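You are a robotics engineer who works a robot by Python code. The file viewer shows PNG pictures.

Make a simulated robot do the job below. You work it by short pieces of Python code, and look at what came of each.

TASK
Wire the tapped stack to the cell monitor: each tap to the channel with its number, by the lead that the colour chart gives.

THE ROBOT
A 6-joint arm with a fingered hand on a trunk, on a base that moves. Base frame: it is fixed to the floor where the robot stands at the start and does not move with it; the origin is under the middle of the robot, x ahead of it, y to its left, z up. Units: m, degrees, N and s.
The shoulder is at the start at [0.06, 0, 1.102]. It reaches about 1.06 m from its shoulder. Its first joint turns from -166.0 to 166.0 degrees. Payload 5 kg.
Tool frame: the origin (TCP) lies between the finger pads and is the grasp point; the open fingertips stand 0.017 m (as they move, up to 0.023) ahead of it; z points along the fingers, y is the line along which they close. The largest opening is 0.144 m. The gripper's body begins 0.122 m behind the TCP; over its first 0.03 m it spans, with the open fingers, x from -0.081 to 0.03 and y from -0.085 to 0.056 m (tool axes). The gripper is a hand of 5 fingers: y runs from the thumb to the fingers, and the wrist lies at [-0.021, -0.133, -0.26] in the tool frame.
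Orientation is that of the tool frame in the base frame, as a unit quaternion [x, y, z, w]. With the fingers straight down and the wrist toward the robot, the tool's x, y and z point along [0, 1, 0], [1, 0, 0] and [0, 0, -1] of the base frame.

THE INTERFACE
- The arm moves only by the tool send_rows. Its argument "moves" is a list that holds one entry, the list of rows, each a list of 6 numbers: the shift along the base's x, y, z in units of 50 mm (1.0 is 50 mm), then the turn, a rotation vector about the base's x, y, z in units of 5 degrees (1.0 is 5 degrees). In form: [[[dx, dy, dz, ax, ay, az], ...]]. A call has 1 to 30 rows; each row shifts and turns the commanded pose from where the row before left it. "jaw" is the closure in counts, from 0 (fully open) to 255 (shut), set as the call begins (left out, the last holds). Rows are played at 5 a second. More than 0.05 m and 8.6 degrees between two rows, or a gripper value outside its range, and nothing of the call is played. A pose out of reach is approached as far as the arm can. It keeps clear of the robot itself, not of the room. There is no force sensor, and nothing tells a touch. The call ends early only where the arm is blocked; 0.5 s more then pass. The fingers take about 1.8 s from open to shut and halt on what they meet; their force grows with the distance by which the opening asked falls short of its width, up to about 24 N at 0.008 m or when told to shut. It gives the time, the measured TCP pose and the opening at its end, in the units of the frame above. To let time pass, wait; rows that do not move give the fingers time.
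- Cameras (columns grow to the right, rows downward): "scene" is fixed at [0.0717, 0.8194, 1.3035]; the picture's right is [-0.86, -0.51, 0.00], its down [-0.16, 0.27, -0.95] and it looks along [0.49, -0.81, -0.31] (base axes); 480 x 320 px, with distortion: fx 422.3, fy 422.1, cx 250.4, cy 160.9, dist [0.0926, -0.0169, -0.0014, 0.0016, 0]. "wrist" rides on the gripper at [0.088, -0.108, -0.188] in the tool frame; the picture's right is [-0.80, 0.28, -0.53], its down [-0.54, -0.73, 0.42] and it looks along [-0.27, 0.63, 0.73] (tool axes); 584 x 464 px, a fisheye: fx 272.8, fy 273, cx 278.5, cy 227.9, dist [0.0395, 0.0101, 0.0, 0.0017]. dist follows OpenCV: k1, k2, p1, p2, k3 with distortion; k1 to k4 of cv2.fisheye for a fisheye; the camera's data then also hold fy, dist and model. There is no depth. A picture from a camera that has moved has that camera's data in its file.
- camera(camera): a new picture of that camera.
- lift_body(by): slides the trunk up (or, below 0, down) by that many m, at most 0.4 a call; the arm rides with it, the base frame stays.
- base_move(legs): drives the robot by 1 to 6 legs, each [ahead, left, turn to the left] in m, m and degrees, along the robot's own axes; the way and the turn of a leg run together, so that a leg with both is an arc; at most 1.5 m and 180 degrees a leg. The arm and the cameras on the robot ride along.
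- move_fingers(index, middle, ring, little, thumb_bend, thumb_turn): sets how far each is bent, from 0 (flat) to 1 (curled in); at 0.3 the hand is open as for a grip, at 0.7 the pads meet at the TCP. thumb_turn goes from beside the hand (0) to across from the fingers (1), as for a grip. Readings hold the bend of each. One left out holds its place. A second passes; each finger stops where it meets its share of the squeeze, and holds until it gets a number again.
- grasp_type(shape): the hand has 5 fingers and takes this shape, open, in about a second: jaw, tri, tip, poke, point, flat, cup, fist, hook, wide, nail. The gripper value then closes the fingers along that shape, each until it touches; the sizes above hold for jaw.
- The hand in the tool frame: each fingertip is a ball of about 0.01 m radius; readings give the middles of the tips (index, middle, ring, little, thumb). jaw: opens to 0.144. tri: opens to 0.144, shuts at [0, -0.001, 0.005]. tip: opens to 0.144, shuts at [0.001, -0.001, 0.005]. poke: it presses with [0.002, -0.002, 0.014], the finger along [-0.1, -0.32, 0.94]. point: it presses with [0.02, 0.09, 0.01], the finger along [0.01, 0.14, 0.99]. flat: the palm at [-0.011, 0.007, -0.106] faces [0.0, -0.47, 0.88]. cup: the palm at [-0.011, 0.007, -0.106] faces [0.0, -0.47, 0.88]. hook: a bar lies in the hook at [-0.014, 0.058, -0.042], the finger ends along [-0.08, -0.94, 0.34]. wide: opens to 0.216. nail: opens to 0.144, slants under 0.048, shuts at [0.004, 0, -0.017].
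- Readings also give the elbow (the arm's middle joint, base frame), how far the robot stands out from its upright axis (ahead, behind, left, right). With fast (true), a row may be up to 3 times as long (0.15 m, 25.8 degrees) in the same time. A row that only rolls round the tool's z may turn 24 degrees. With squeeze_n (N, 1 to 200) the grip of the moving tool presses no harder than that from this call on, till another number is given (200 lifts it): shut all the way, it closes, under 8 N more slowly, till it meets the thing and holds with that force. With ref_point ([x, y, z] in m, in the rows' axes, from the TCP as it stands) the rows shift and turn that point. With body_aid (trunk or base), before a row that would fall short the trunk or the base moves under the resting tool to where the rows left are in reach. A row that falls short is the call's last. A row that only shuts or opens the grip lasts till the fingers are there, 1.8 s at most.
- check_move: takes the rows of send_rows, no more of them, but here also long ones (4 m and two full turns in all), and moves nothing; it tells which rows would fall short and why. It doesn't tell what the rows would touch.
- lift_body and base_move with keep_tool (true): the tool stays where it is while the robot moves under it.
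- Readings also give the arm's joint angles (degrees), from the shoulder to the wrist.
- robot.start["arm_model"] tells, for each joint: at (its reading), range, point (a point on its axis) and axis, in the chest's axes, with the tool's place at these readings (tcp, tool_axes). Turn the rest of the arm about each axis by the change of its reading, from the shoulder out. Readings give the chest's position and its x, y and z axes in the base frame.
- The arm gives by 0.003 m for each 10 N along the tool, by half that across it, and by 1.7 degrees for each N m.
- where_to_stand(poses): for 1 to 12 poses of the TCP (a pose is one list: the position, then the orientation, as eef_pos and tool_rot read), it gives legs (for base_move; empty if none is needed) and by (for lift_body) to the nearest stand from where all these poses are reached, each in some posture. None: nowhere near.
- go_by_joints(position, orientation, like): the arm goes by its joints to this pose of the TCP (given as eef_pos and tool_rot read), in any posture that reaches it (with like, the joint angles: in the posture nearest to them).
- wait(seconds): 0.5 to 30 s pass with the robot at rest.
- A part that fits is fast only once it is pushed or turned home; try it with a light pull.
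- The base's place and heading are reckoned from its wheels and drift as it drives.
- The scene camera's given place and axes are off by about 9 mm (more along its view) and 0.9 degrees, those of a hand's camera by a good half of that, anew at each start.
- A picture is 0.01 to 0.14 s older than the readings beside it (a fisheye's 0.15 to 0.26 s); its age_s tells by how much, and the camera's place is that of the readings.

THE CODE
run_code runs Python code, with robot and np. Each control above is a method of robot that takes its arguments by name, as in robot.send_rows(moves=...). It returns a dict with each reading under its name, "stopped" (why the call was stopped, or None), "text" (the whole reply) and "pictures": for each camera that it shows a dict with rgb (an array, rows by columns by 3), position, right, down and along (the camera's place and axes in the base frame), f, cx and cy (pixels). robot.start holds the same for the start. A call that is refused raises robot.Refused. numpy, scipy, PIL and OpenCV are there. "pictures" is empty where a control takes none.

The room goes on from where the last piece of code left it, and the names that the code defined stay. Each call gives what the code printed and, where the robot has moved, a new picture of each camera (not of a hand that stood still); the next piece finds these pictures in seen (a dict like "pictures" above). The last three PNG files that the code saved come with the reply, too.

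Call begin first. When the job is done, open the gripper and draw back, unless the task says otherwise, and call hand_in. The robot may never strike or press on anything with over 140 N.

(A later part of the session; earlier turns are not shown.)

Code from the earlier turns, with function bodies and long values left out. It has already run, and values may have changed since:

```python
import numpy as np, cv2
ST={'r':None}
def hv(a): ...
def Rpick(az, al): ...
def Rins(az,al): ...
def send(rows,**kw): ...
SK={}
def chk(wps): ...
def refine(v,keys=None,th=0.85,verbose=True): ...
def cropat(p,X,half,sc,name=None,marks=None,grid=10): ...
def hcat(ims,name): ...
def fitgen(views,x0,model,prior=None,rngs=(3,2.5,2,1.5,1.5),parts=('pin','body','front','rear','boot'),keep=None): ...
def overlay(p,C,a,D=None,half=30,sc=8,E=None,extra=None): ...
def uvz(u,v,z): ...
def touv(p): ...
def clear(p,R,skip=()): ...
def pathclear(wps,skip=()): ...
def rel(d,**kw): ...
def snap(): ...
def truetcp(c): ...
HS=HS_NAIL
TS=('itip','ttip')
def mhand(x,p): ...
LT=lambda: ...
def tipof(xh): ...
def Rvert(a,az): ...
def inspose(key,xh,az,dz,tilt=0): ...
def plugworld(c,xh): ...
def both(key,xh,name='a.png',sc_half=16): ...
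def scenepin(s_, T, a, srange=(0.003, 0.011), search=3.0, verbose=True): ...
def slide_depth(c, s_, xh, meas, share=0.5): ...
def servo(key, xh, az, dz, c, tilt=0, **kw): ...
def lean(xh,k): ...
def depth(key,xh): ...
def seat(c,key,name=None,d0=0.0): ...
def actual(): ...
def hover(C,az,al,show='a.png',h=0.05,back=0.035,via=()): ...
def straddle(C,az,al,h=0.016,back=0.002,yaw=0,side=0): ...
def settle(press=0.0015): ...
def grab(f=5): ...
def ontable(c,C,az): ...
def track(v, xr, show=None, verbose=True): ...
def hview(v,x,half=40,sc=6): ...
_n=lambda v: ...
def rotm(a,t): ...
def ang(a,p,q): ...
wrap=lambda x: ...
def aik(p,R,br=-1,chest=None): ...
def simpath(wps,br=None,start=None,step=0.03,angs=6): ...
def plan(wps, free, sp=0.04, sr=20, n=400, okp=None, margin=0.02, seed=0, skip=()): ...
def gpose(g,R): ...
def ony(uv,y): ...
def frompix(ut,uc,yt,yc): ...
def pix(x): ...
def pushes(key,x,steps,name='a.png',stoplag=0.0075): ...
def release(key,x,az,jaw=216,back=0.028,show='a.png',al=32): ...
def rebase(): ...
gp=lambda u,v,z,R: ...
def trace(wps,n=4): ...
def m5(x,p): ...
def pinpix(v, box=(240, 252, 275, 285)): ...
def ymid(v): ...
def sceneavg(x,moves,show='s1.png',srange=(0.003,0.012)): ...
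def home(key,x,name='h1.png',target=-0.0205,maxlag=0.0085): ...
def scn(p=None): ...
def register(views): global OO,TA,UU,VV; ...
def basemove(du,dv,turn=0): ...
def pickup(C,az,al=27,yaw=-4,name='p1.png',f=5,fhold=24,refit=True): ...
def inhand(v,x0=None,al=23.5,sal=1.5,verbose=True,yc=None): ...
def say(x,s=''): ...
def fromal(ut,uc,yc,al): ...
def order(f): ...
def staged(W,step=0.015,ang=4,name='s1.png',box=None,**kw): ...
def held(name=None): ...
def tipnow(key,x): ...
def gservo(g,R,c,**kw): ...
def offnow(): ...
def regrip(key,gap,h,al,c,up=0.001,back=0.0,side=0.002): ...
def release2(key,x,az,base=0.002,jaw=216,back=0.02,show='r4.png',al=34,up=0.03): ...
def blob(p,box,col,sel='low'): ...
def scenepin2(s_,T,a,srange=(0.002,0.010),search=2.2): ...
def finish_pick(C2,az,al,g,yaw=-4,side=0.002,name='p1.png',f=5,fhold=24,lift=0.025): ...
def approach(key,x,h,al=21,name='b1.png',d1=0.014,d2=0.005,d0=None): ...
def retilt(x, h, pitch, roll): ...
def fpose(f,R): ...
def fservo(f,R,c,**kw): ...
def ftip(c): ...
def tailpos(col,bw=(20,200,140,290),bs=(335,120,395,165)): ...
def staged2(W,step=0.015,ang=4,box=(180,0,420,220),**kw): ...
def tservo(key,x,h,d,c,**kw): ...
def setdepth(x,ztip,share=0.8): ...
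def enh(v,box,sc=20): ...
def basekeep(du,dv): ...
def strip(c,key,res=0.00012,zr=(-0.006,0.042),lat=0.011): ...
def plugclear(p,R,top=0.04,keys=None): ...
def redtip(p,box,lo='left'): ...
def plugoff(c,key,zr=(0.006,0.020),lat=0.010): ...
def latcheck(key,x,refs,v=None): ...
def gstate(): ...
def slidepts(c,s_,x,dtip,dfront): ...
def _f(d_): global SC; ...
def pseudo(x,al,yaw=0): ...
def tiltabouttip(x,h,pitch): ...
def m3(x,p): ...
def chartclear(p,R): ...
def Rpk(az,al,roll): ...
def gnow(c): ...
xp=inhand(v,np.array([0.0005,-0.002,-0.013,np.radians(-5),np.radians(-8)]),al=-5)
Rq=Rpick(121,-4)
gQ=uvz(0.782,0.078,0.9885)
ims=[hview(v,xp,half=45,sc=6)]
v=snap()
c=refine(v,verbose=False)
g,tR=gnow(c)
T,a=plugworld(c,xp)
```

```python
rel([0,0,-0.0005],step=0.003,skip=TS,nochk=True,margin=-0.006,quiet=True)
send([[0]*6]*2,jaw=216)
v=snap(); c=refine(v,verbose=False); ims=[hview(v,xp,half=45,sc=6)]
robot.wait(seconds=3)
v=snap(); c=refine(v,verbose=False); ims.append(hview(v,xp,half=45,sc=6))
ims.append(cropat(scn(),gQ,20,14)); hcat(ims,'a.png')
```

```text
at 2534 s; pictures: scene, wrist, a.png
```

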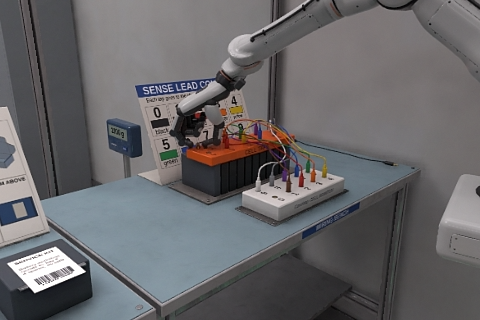

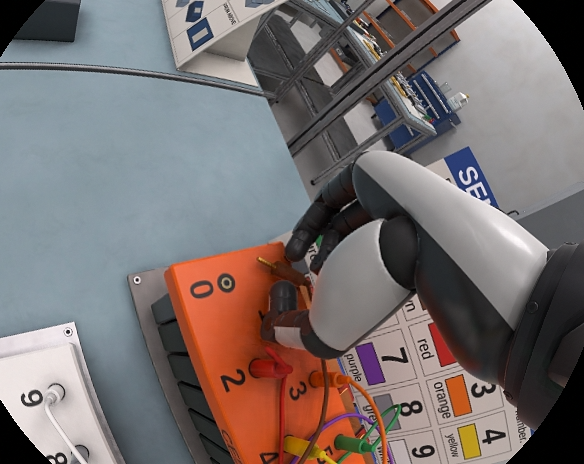

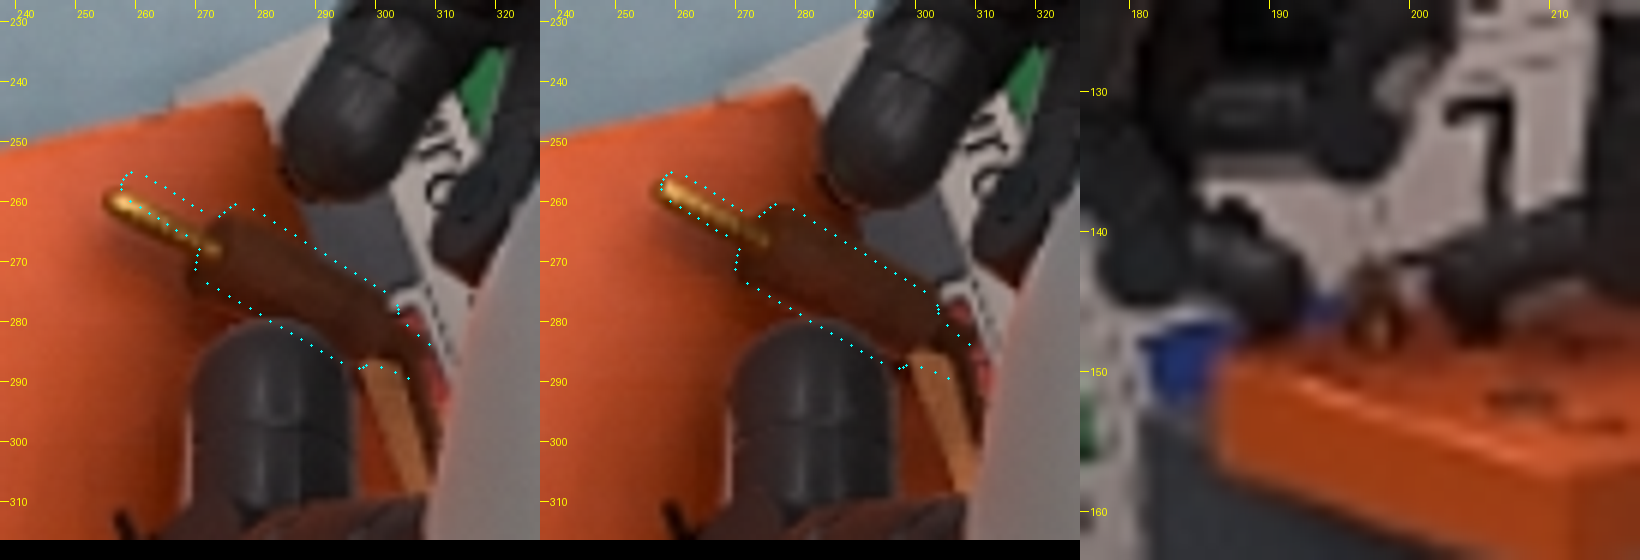

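```python
cF=c
gservo(gQ+[0,0,0.016],Rq,c,step=0.004,skip=TS,margin=-0.004,quiet=True); cG=refine(snap(),verbose=False)
Rr=Rpick(123,23)
gservo(gQ+[0,0,0.016],Rr,cG,step=0.004,ang=3,skip=TS,margin=0); cH=refine(snap(),verbose=False)
x3=np.r_[gQ+[0,0,-0.0045]-hv(126)*0.002,np.radians(127),0]
x3=fitgen([cF,cG,cH],x3,m3,parts=('pin','body','front'),keep=None)[0]
C3,a3,_=m3(x3,None); print(np.round(touv(C3),4),np.degrees(x3[3:]))
hcat([overlay(cc,C3,a3,half=40,sc=8) for cc in (cF,cG,cH)],'a.png')
```

```text
t 2538.2 uvz [0.7802 0.0794 0.9867] err [-0.  -0.6 -1.6] deg 0.4 q [  10.6   62.2   44.3 -113.5  -77.1  148.5] w 0.023 clr (0.0235, 'cover', 'tip_j')
[0.7853 0.0767 0.9827] [129.2873   3.2353]
at 2539 s; pictures: scene, wrist, a.png
```

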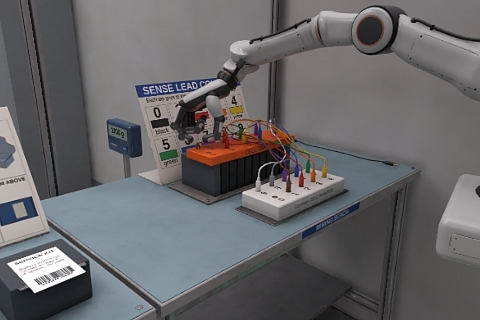

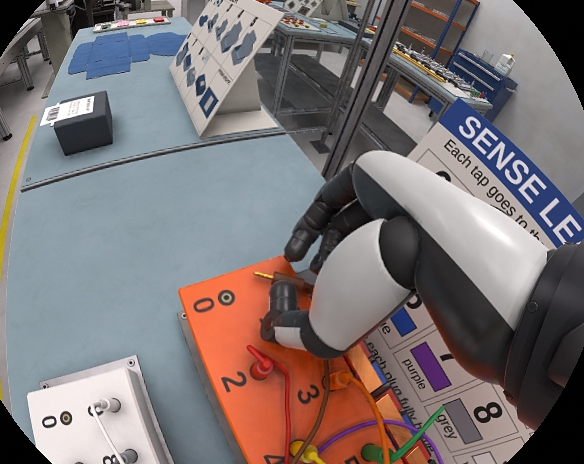

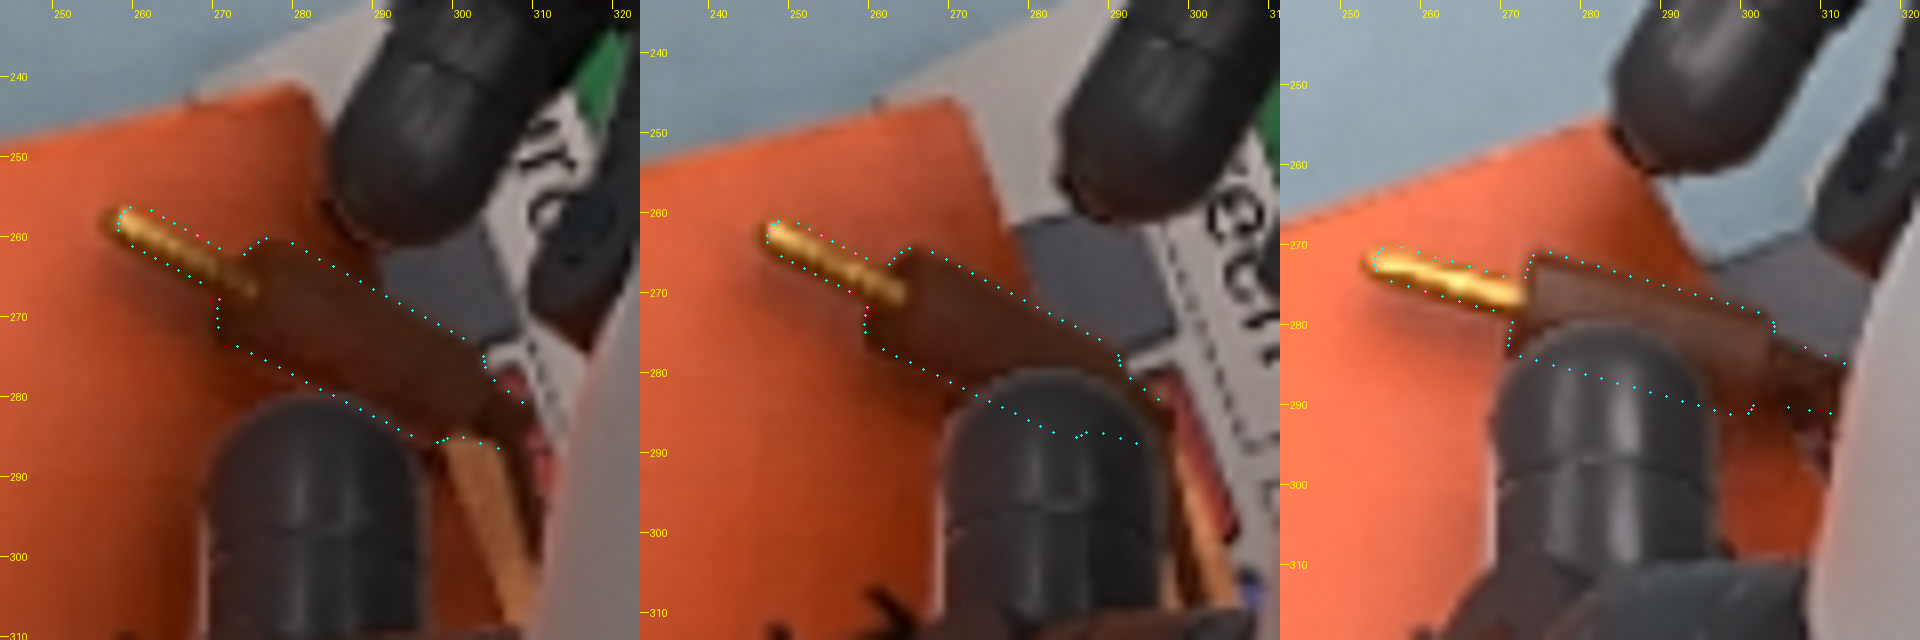

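```python
def m2(x,p): return np.array([x[0],x[1],0.9838]), hv(np.degrees(x[2])), None
x2=fitgen([cF,cG,cH],np.r_[C3[:2],np.radians(127)],m2,parts=('pin','body','front'))[0]
C3,a3,_=m2(x2,None); azp=np.degrees(x2[2]); print(np.round(touv(C3),4),azp)
Rr=Rpick(azp-3,23); gP=C3-a3*0.002; gP[2]=0.9873
gservo(gP+[0,0,0.006],Rr,cH,step=0.004,skip=TS,margin=-0.003,quiet=True)
c=refine(snap(),verbose=False); g,tR=gnow(c); print('G-target uvz mm',np.round((touv(g)-touv(gP))*1000,1))
gservo(gP-[0,0,0.0005],Rr,c,step=0.002,skip=TS,margin=-0.006)
c=refine(snap(),verbose=False); g,tR=gnow(c); print('G-target uvz mm',np.round((touv(g)-touv(gP))*1000,1),'side',(g-gP)@Rr[:,1]*1000)
hcat([overlay(c,C3,a3,half=45,sc=8),cropat(scn(),C3,20,18)],'a.png')
```

```text
[0.7846 0.0764 0.9838] 127.44215578902609
G-target uvz mm [ 0.  -0.7  5.9]
t 2541.2 uvz [0.785  0.0782 0.9713] err [ 0.8  0.6 -0.1] deg 0.3 q [  10.9   66.1   39.5 -112.7  -79.5  149.4] w 0.0235 clr (0.0067, 'cover', 'tip_j')
G-target uvz mm [0.2 0.3 1.3] side 0.32642815309635087
at 2542 s; pictures: scene, wrist, a.png
```

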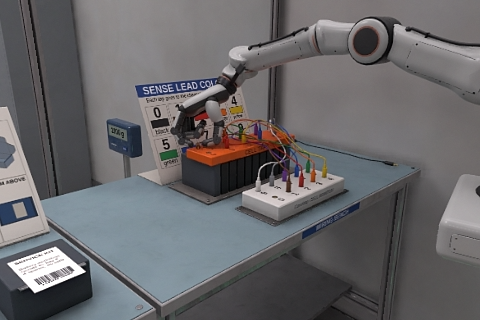

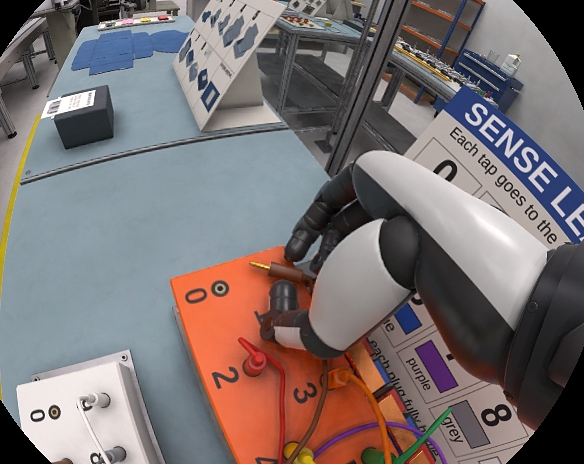

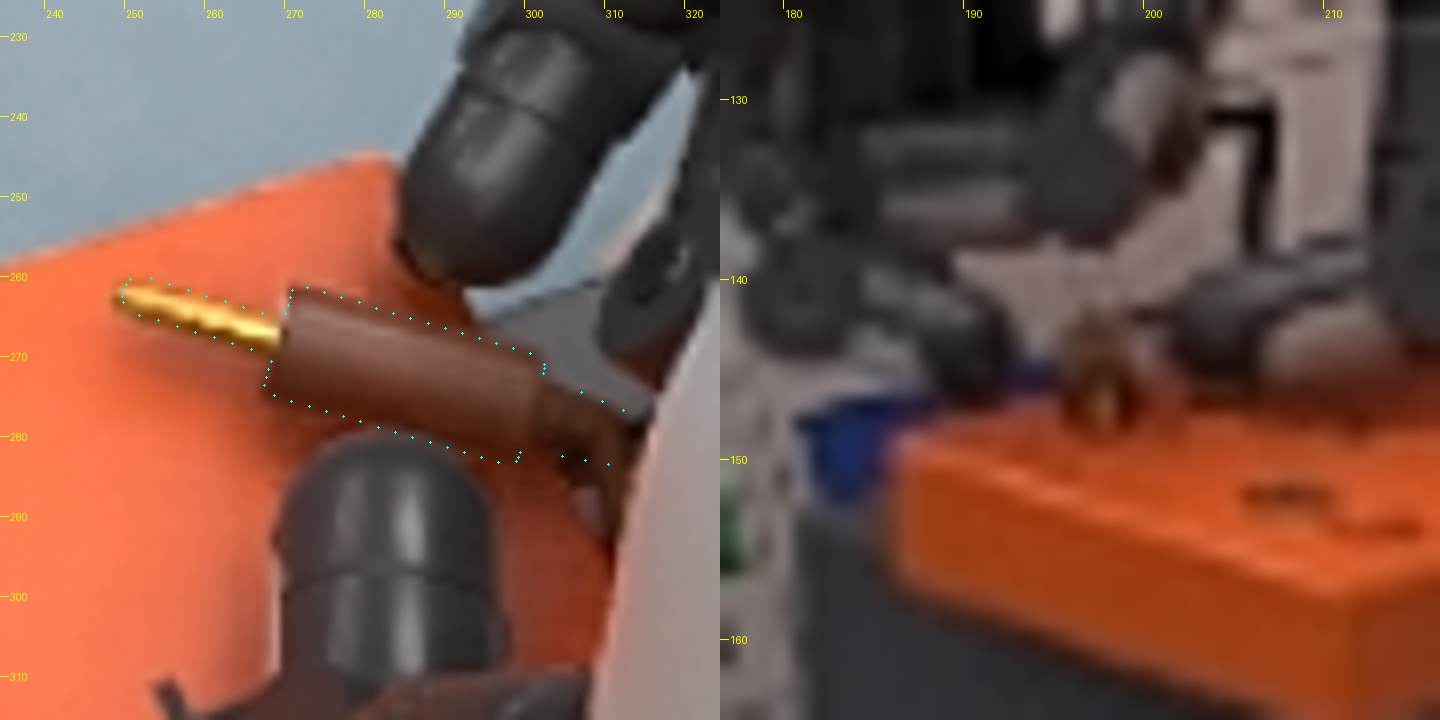

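```python
rel([0,0,-0.002],step=0.002,skip=TS,nochk=True,margin=-0.006,quiet=True)
c=refine(snap(),verbose=False); g,tR=gnow(c); print('G-target uvz mm',np.round((touv(g)-touv(gP))*1000,1))
c=grab(5); ims=[overlay(c,C3,a3,half=45,sc=7)]
g,tR=gnow(c); print('G-target uvz mm',np.round((touv(g)-touv(gP))*1000,1))
send([[0]*6]*2,jaw=255,squeeze_n=14); print(ST['r']['gripper_width'])
rel([0,0,0.015],step=0.004,skip=TS,margin=-0.01); held()
v=snap(); xb=inhand(v,np.array([0.004,-0.002,-0.013,np.radians(23),0]),al=23)
ims.append(hview(v,xb,half=45,sc=7)); ims.append(cropat(scn(),C3+[0,0,0.013],20,16)); hcat(ims,'a.png')
```

```text
G-target uvz mm [0.7 0.3 1.4]
closed 0.0085 [0.0053, 0.0119, -0.0163] [0.0038, -0.0161, -0.0185]
G-target uvz mm [ 1.1 -0.3 -0.3]
0.0071
t 2546.7 uvz [0.7825 0.0773 0.9833] err [-1.8  0.3 -1.1] deg 0.3 q [  10.8   65.    39.8 -113.2  -79.8  150.2] w 0.006 clr (0.0197, 'cover', 'tip_j')
plug C [  3.8  -2.  -10.1] alpha 23.0 yaw -2.8 tip [32.3 -3.5  2. ] r -10.5 px [[248.6, 262.8], [283.4, 273.7]] res 0.21 w 0.006
at 2547 s; pictures: scene, wrist, a.png
```

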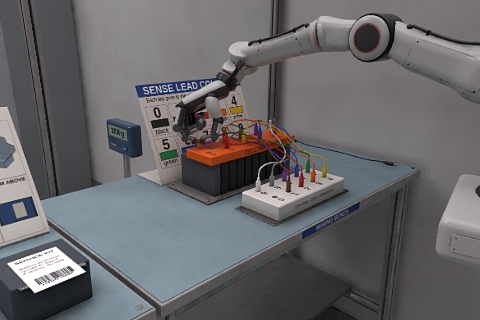

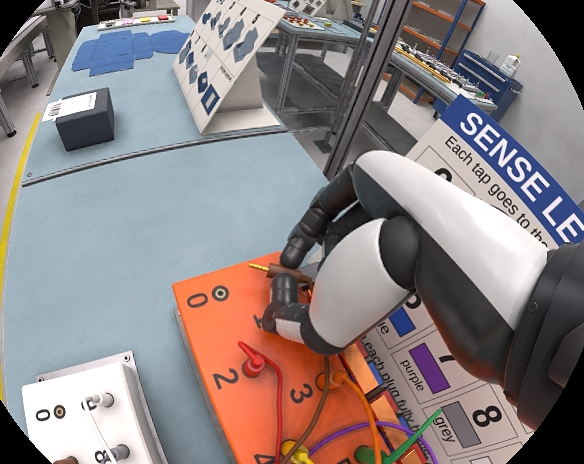

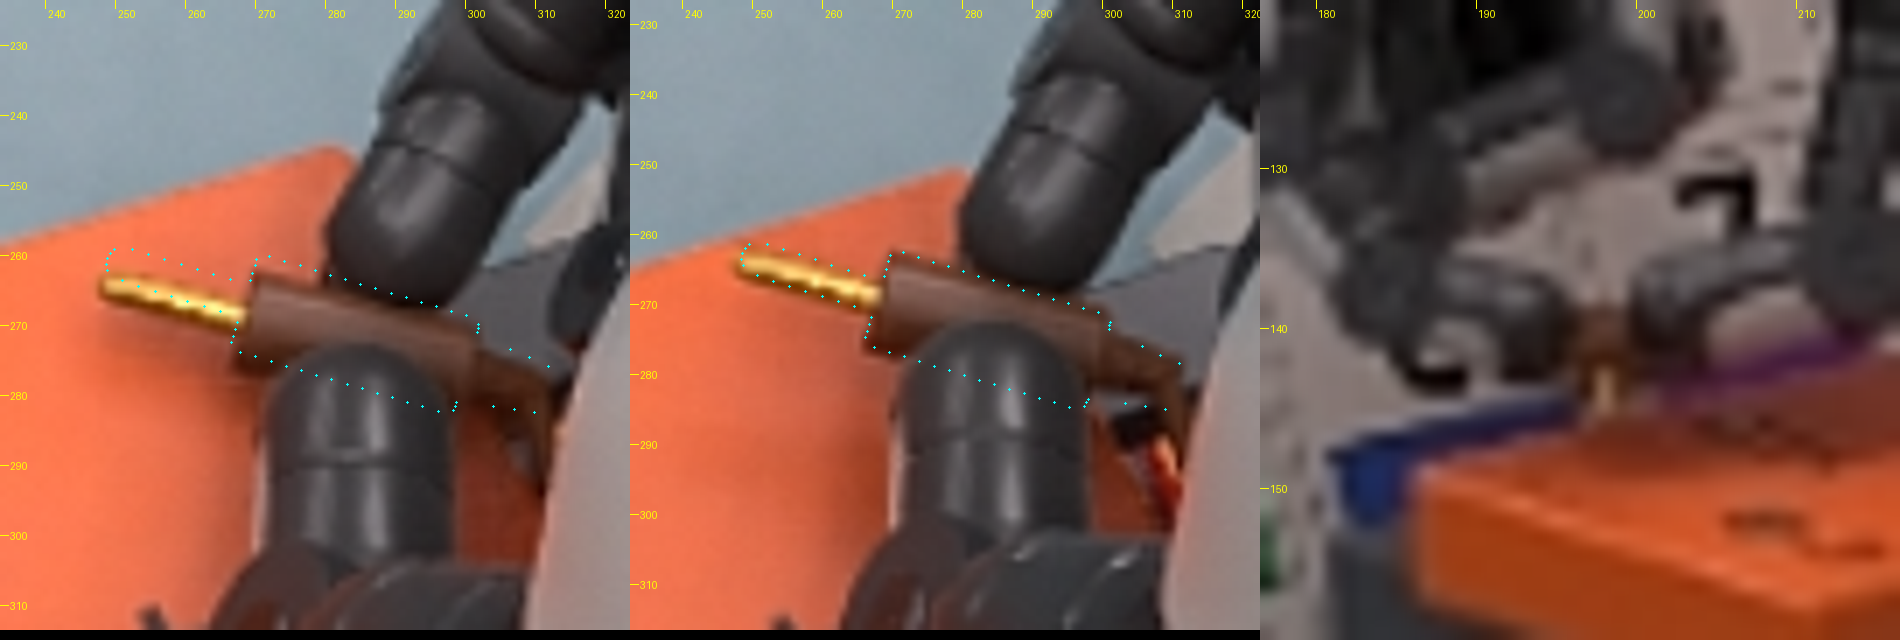

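```python
xb=setdepth(xb,0.0003)
gV=uvz(0.765,0.06,1.10)
W=[gpose(uvz(0.78,0.075,1.06),Rpick(124,20)),gpose(uvz(0.775,0.06,1.09),Rpick(138,-5)),gpose(gV,Rins(-22,70)),gpose(gV,Rins(-13,50)),gpose(gV,Rins(-13,28)),gpose(gV,Rins(-46,28)),gpose(uvz(0.765,0.055,1.085),Rins(-70,25)),gpose(uvz(0.768,0.055,1.06),Rins(-85,23))]
for p,R in W: print(np.round(aik(p,R),0),clear(p,R)[:2],plugclear(p,R,top=0.06))
print(chk(W), pathclear(W))
```

```text
plug C [  4.2  -2.8 -11.4] alpha 22.3 yaw -3.2 tip [32.8 -4.5  0.3] r -12.3 px [[248.6, 262.8], [283.7, 273.8]] 
[  10.   57.   45. -115.  -79.  151.] [(0.054, 'chart2', 'lpip'), (0.0553, 'chart3', 'lmcp')] [(0.0223, 'T2', 12), (0.0493, 'T3', 12)]
[   7.   43.   62. -128.  -63.  124.] [(0.0829, 'chart3', 'lpip'), (0.1009, 'cover', 'itip')] [(0.0471, 'T2', 12), (0.0567, 'T3', 12)]
[   7.   37.   71. -122.  -60.   93.] [(0.1109, 'cover', 'itip'), (0.1165, 'chart3', 'lpip')] [(0.058, 'T2', 12), (0.0614, 'T3', 12)]
[   8.   29.   88. -105.  -45.   49.] [(0.111, 'cover', 'itip'), (0.129, 'stack', 'itip')] [(0.0585, 'T3', 12), (0.0586, 'T2', 12)]
[  7.  25. 105. -58. -41. -12.] [(0.1114, 'cover', 'itip'), (0.1294, 'stack', 'itip')] [(0.0552, 'T2', 12), (0.0567, 'T3', 12)]
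[ -8.  24. 107.  41. -26. -93.] [(0.1114, 'cover', 'itip'), (0.1294, 'stack', 'itip')] [(0.0494, 'T2', 12), (0.0724, 'T3', 12)]
[ -17.   34.   95.   91.  -52. -114.] [(0.0965, 'cover', 'itip'), (0.1145, 'stack', 'itip')] [(0.0378, 'T2', 12), (0.0685, 'T3', 1)]
[ -20.   45.   81.  110.  -70. -114.] [(0.0715, 'cover', 'itip'), (0.0884, 'chart2', 'ipip')] [(0.0243, 'T2', 12), (0.0614, 'T3', 1)]
every row is in reach (0.0285, 'chart2', 'lpip')
at 2547 s; pictures: scene, wrist
```

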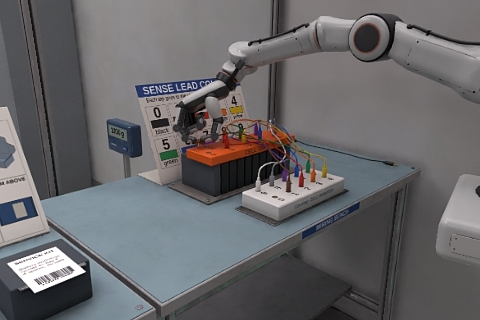

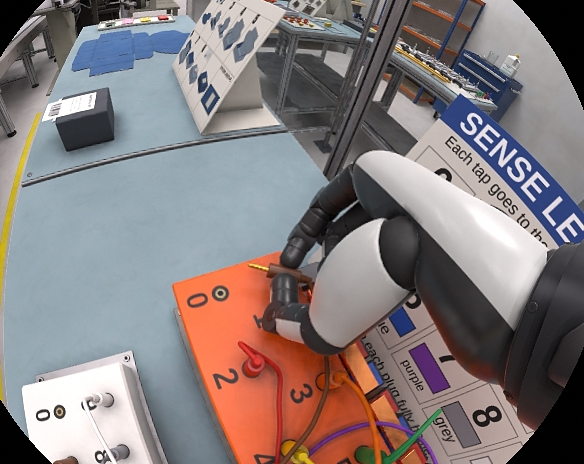

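```python
ims=staged2(W[:5],box=(150,40,350,220))
hcat(ims,'a.png')
v=snap(); xt=inhand(v,xb,al=22.5); hview(v,xt,half=45,sc=8).save('b.png')
```

```text
w 0.0061 w 0.0061 w 0.006 w 0.0053 w 0.0044 plug C [ 3.3 -1.7 -9.9] alpha 22.5 yaw -7.8 tip [31.7 -5.9  1.8] r -10.4 px [[248.3, 265.4], [283.9, 273.7]] res 0.25 w 0.0044
at 2557 s; pictures: scene, wrist, a.png, b.png
```

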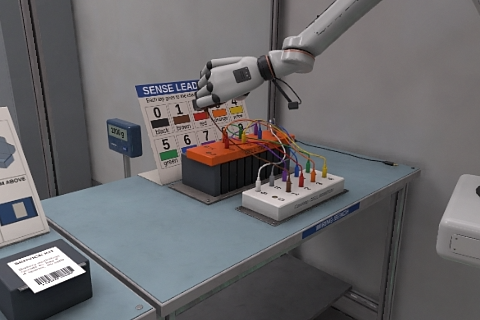

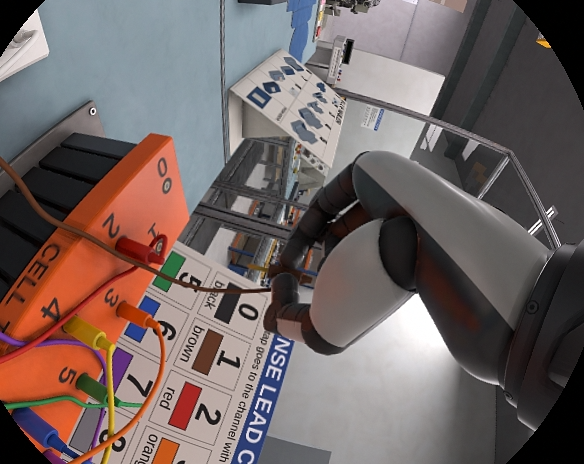

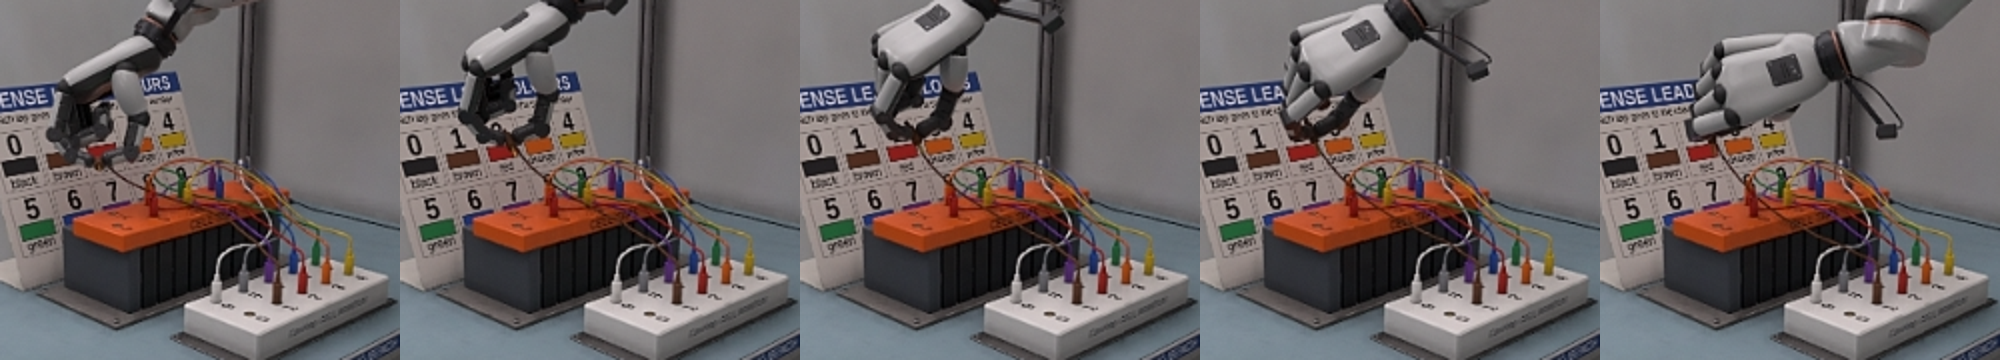

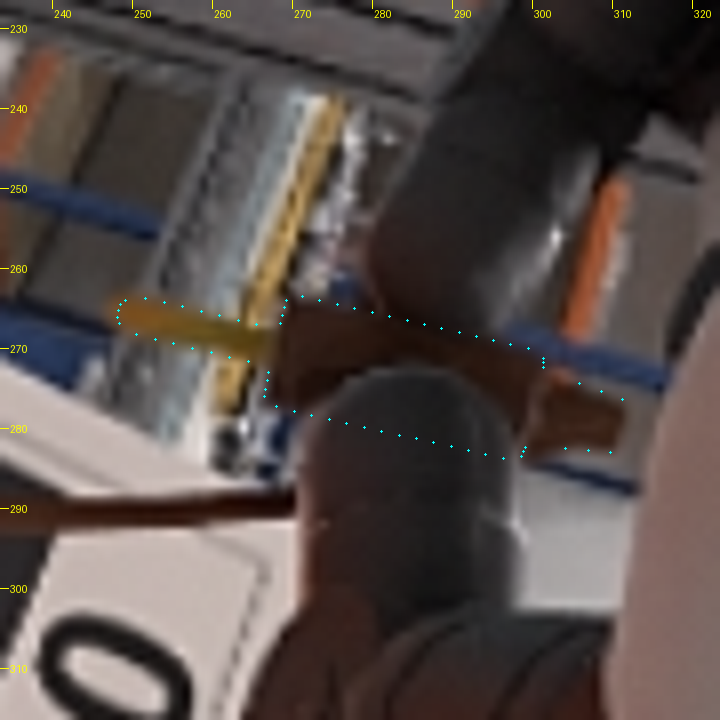

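```python
ims=staged2(W[5:],box=(150,40,350,220))
hcat(ims,'a.png')
v=snap(); xt=inhand(v,xt,al=22.5); hview(v,xt,half=45,sc=8).save('b.png')
```

```text
w 0.0031 w 0.0029 w 0.0038 plug C [ 2.5 -1.5 -8.2] alpha 22.6 yaw -4.1 tip [31.  -3.7  3.6] r -8.5 px [[248.8, 264.2], [283.6, 274.5]] res 0.18 w 0.0038
at 2563 s; pictures: scene, wrist, a.png, b.png
```

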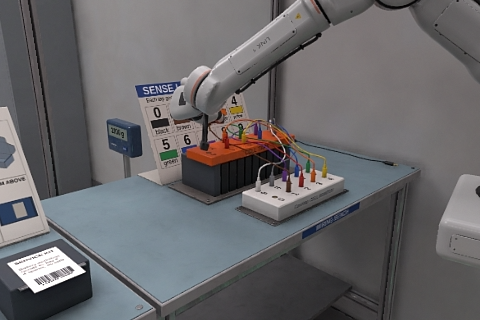

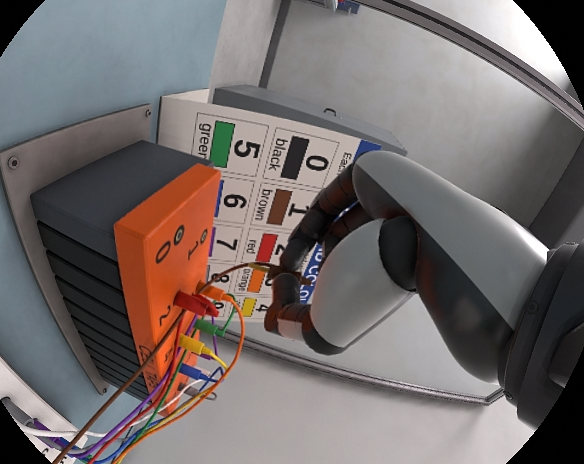

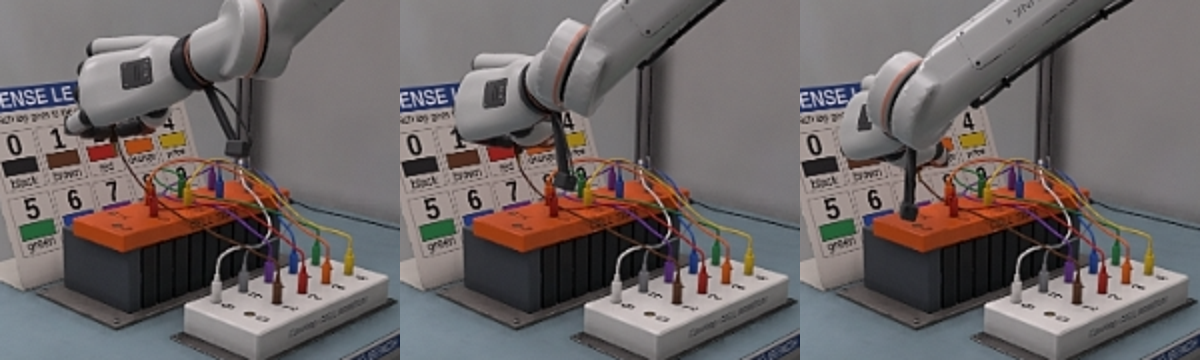

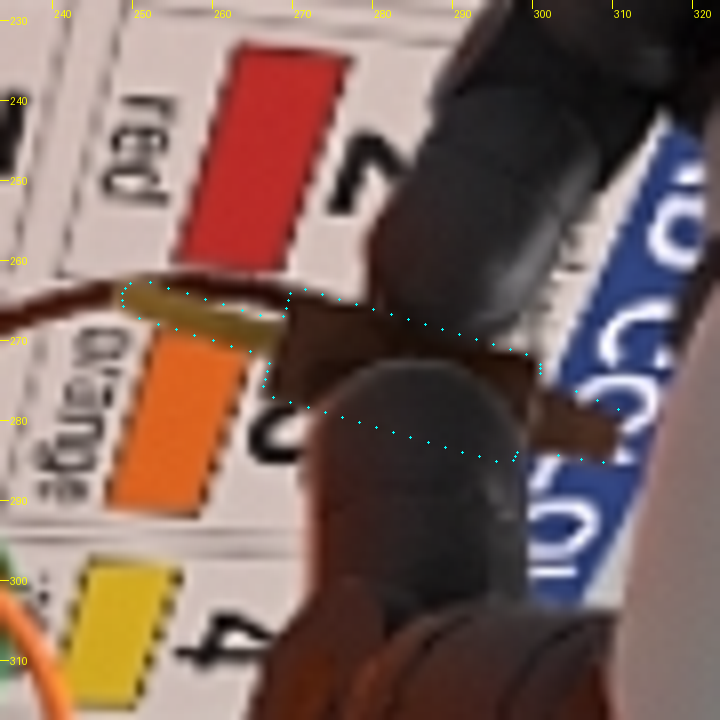

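```python
xb=setdepth(xt,0.0008)
hT=-88
ims=[]
for dz in (0.032,0.018,0.008):
    c=refine(snap(),verbose=False); servo('T1',xb,hT,dz,c,step=0.006,skip=TS,margin=-0.002)
    v=snap(); ims.append(hview(v,xb,half=70,sc=4))
xt=inhand(v,xb,al=22.3)
hcat(ims,'a.png')
cropat(scn(),SK['T1']+[0,0,0.015],25,16,'b.png')
```

```text
plug C [  3.2  -2.7 -10.5] alpha 21.5 yaw -4.7 tip [31.9 -5.3  0.8] r -11.5 px [[248.8, 264.2], [284.1, 274.7]] 
t 2565.2 uvz [0.7805 0.0408 1.0406] err [-1.3  0.6 -1.1] deg 0.3 q [ -20.5   51.5   74.7  111.5  -76.9 -107.4] w 0.0029 clr (0.0545, 'cover', 'tip_j')
t 2567.1 uvz [0.7832 0.0413 1.026 ] err [ 0.3  0.3 -0.6] deg 0.3 q [ -20.5   53.8   73.   111.8  -77.5 -106.8] w 0.0029 clr (0.0394, 'cover', 'tip_j')
t 2569.0 uvz [0.7799 0.0405 1.0158] err [-1.   0.1 -1.2] deg 0.2 q [ -20.6   54.4   73.7  111.   -77.8 -104.8] w 0.0029 clr (0.0294, 'cover', 'tip_j')
plug C [ 3.  -2.2 -8.3] alpha 22.1 yaw -5.2 tip [31.5 -5.   3.3] r -9.0 px [[248.0, 265.2], [283.0, 275.0]] res 0.30 w 0.0029
at 2569 s; pictures: scene, wrist, a.png, b.png
```

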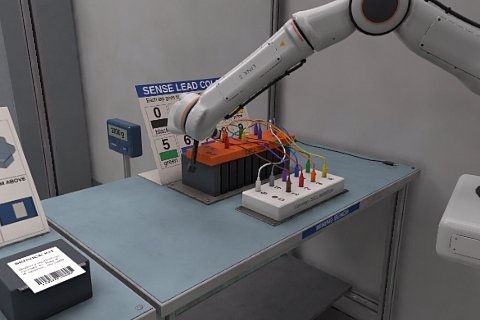

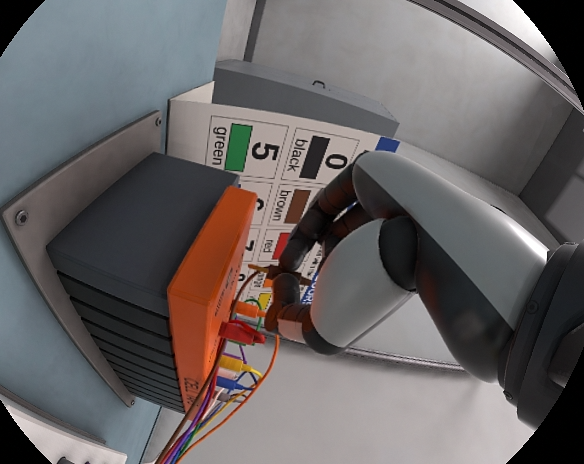

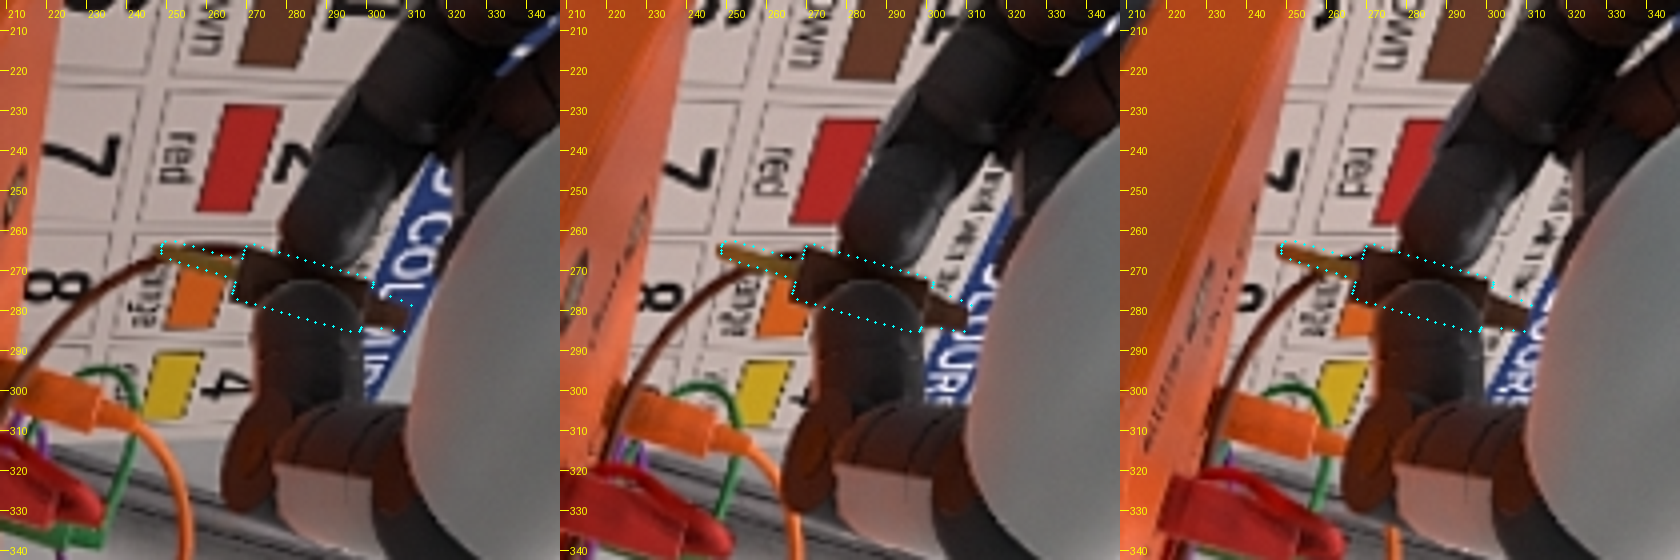

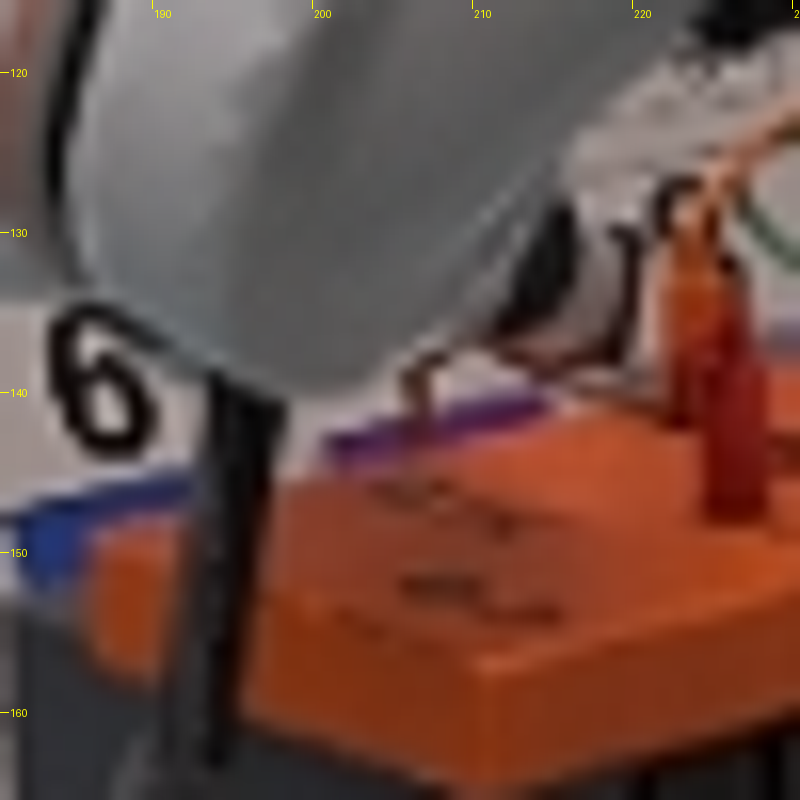

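```python
xb=setdepth(xt,0.0008)
c=refine(snap(),verbose=False); servo('T1',xb,hT,0.0035,c,step=0.003,skip=TS,margin=-0.005)
r,e,d,c=latcheck('T1',xb,['T3','T2','T4'])
T,a=plugworld(c,xb); print('tip-socket uvz',np.round((touv(T)-touv(SK['T1']))*1000,1),'along view',(T-SK['T1'])@d*1000)
ims=[strip(c,'T1')]
rel(-e*r*0.8+[0,0,-0.002],step=0.002,skip=TS,nochk=True,margin=-0.012,quiet=True)
r,e,d,c=latcheck('T1',xb,['T3','T2','T4'])
T,a=plugworld(c,xb); print('tip-socket uvz',np.round((touv(T)-touv(SK['T1']))*1000,1),'along view',(T-SK['T1'])@d*1000)
ims+=[strip(c,'T1'),strip(c,'T3'),strip(c,'T2'),cropat(scn(),SK['T1']+[0,0,0.005],10,20)]
hcat(ims,'a.png')
```

```text
plug C [  3.5  -3.3 -10.3] alpha 21.1 yaw -5.8 tip [32.2 -6.5  0.8] r -11.6 px [[248.0, 265.2], [283.4, 275.1]] 
t 2570.8 uvz [0.7818 0.0405 1.0117] err [ 0.2 -0.5 -0.7] deg 0.2 q [ -20.7   55.6   72.7  111.1  -78.7 -103.8] w 0.0029 clr (0.0239, 'cover', 'tip_j')
T3 right offset mm 1.15 width 12.5 dist 0.285 -> mrad 4.04 [2.01 2.15]
T2 right offset mm -0.30 width 17.2 dist 0.231 -> mrad -1.30 [1.61 2.24]
T4 right offset mm 1.05 width 12.9 dist 0.293 -> mrad 3.59 [2.88 2.21]
tip right of true socket mm 0.97, height 3.9
tip-socket uvz [-2.1 -0.7  3.9] along view -0.827462187426316
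T3 right offset mm -1.70 width 12.4 dist 0.286 -> mrad -5.95 [2.07 2.12]
T2 right offset mm -0.75 width 13.3 dist 0.232 -> mrad -3.23 [1.22 2.26]
T4 right offset mm -1.65 width 12.7 dist 0.294 -> mrad -5.60 [3.12 2.26]
tip right of true socket mm 0.26, height 0.3
tip-socket uvz [0.1 1.9 0.3] along view -1.3625844850393276
at 2572 s; pictures: scene, wrist, a.png
```

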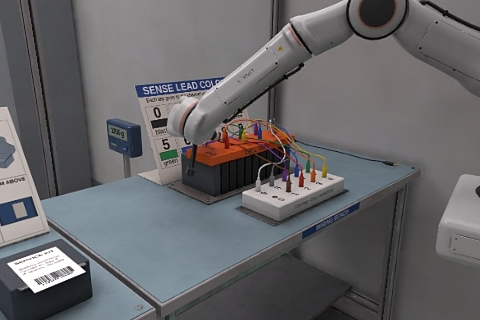

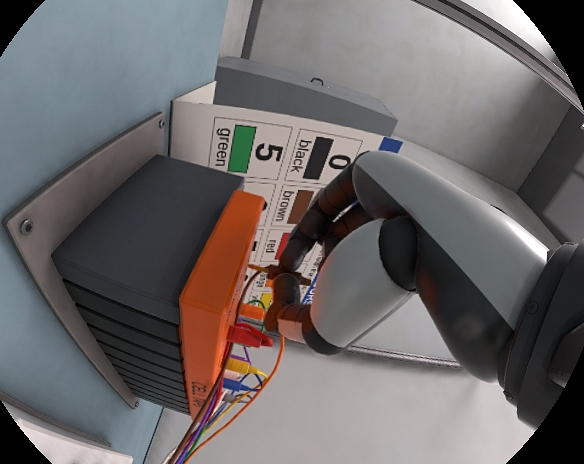

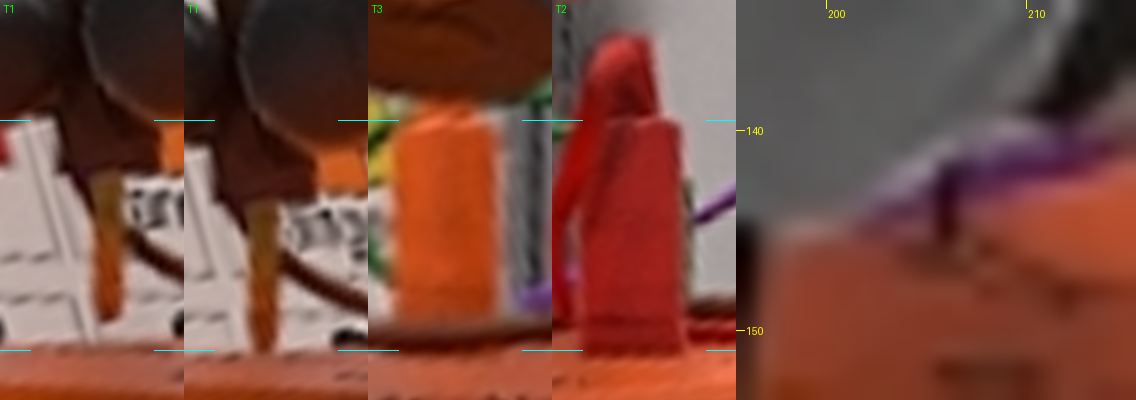

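```python
rel(d*0.001,step=0.002,skip=TS,nochk=True,margin=-0.012,quiet=True)
ims=[]
for i in range(4):
    rel([0,0,-0.002],step=0.0015,skip=TS,nochk=True,margin=-0.012,quiet=True)
    c,z,zc=depth('T1',xb); ims+=[hview(c,xb,half=38,sc=4),strip(c,'T1')]
    if z-zc>0.0035: break
hcat(ims,'a.png')
```

```text
cmd [-0.3  0.4 -0.3] read [-1.3 -0.5 -0.5] cam [ 1.3 -1.  -0.2] 0.0029
cmd [-0.3  0.4 -2.3] read [-0.3  0.4 -2.1] cam [-0.  -1.3 -1.8] 0.0033
cmd [-0.3  0.4 -4.3] read [-0.9 -0.  -3.6] cam [-0.4 -0.9 -4.2] 0.0027
cmd [-0.3  0.4 -6.3] read [-0.2 -0.3 -5.9] cam [-0.3 -0.3 -4. ] 0.0026
at 2578 s; pictures: scene, wrist, a.png
```

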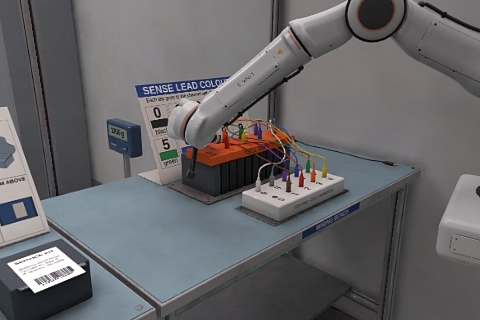

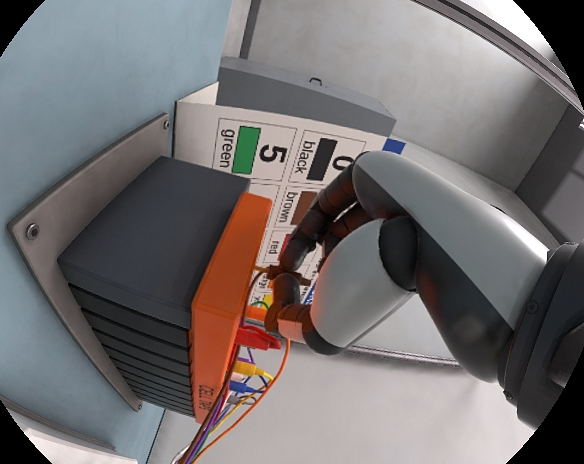

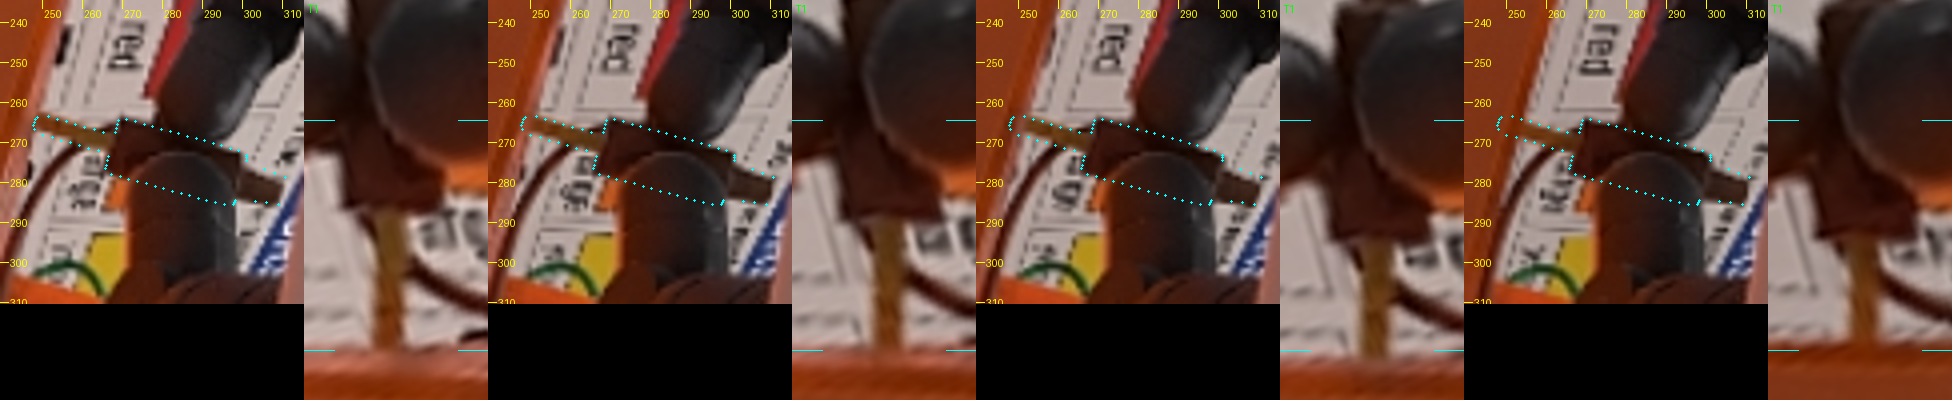

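```python
ims=[]
for i in range(4):
    rel([0,0,-0.002],step=0.0015,skip=TS,nochk=True,margin=-0.012,quiet=True)
    c,z,zc=depth('T1',xb); ims+=[hview(c,xb,half=38,sc=4),strip(c,'T1')]
    if z-zc>0.004: break
hcat(ims,'a.png')
```

```text
cmd [-0.3  0.4 -8.3] read [-0.1  0.3 -6.6] cam [-0.2 -0.2 -6.3] 0.0026
cmd [ -0.3   0.4 -10.3] read [ 0.4 -1.3 -8.6] cam [-0.8 -0.2 -8.7] 0.0026
cmd [ -0.3   0.4 -12.3] read [  0.2   0.4 -10.7] cam [  1.   -0.2 -11.5] 0.0026
cmd [ -0.3   0.4 -14.3] read [ -0.3   0.5 -12.1] cam [ -0.3   0.1 -12.6] 0.0029
at 2583 s; pictures: scene, wrist, a.png
```

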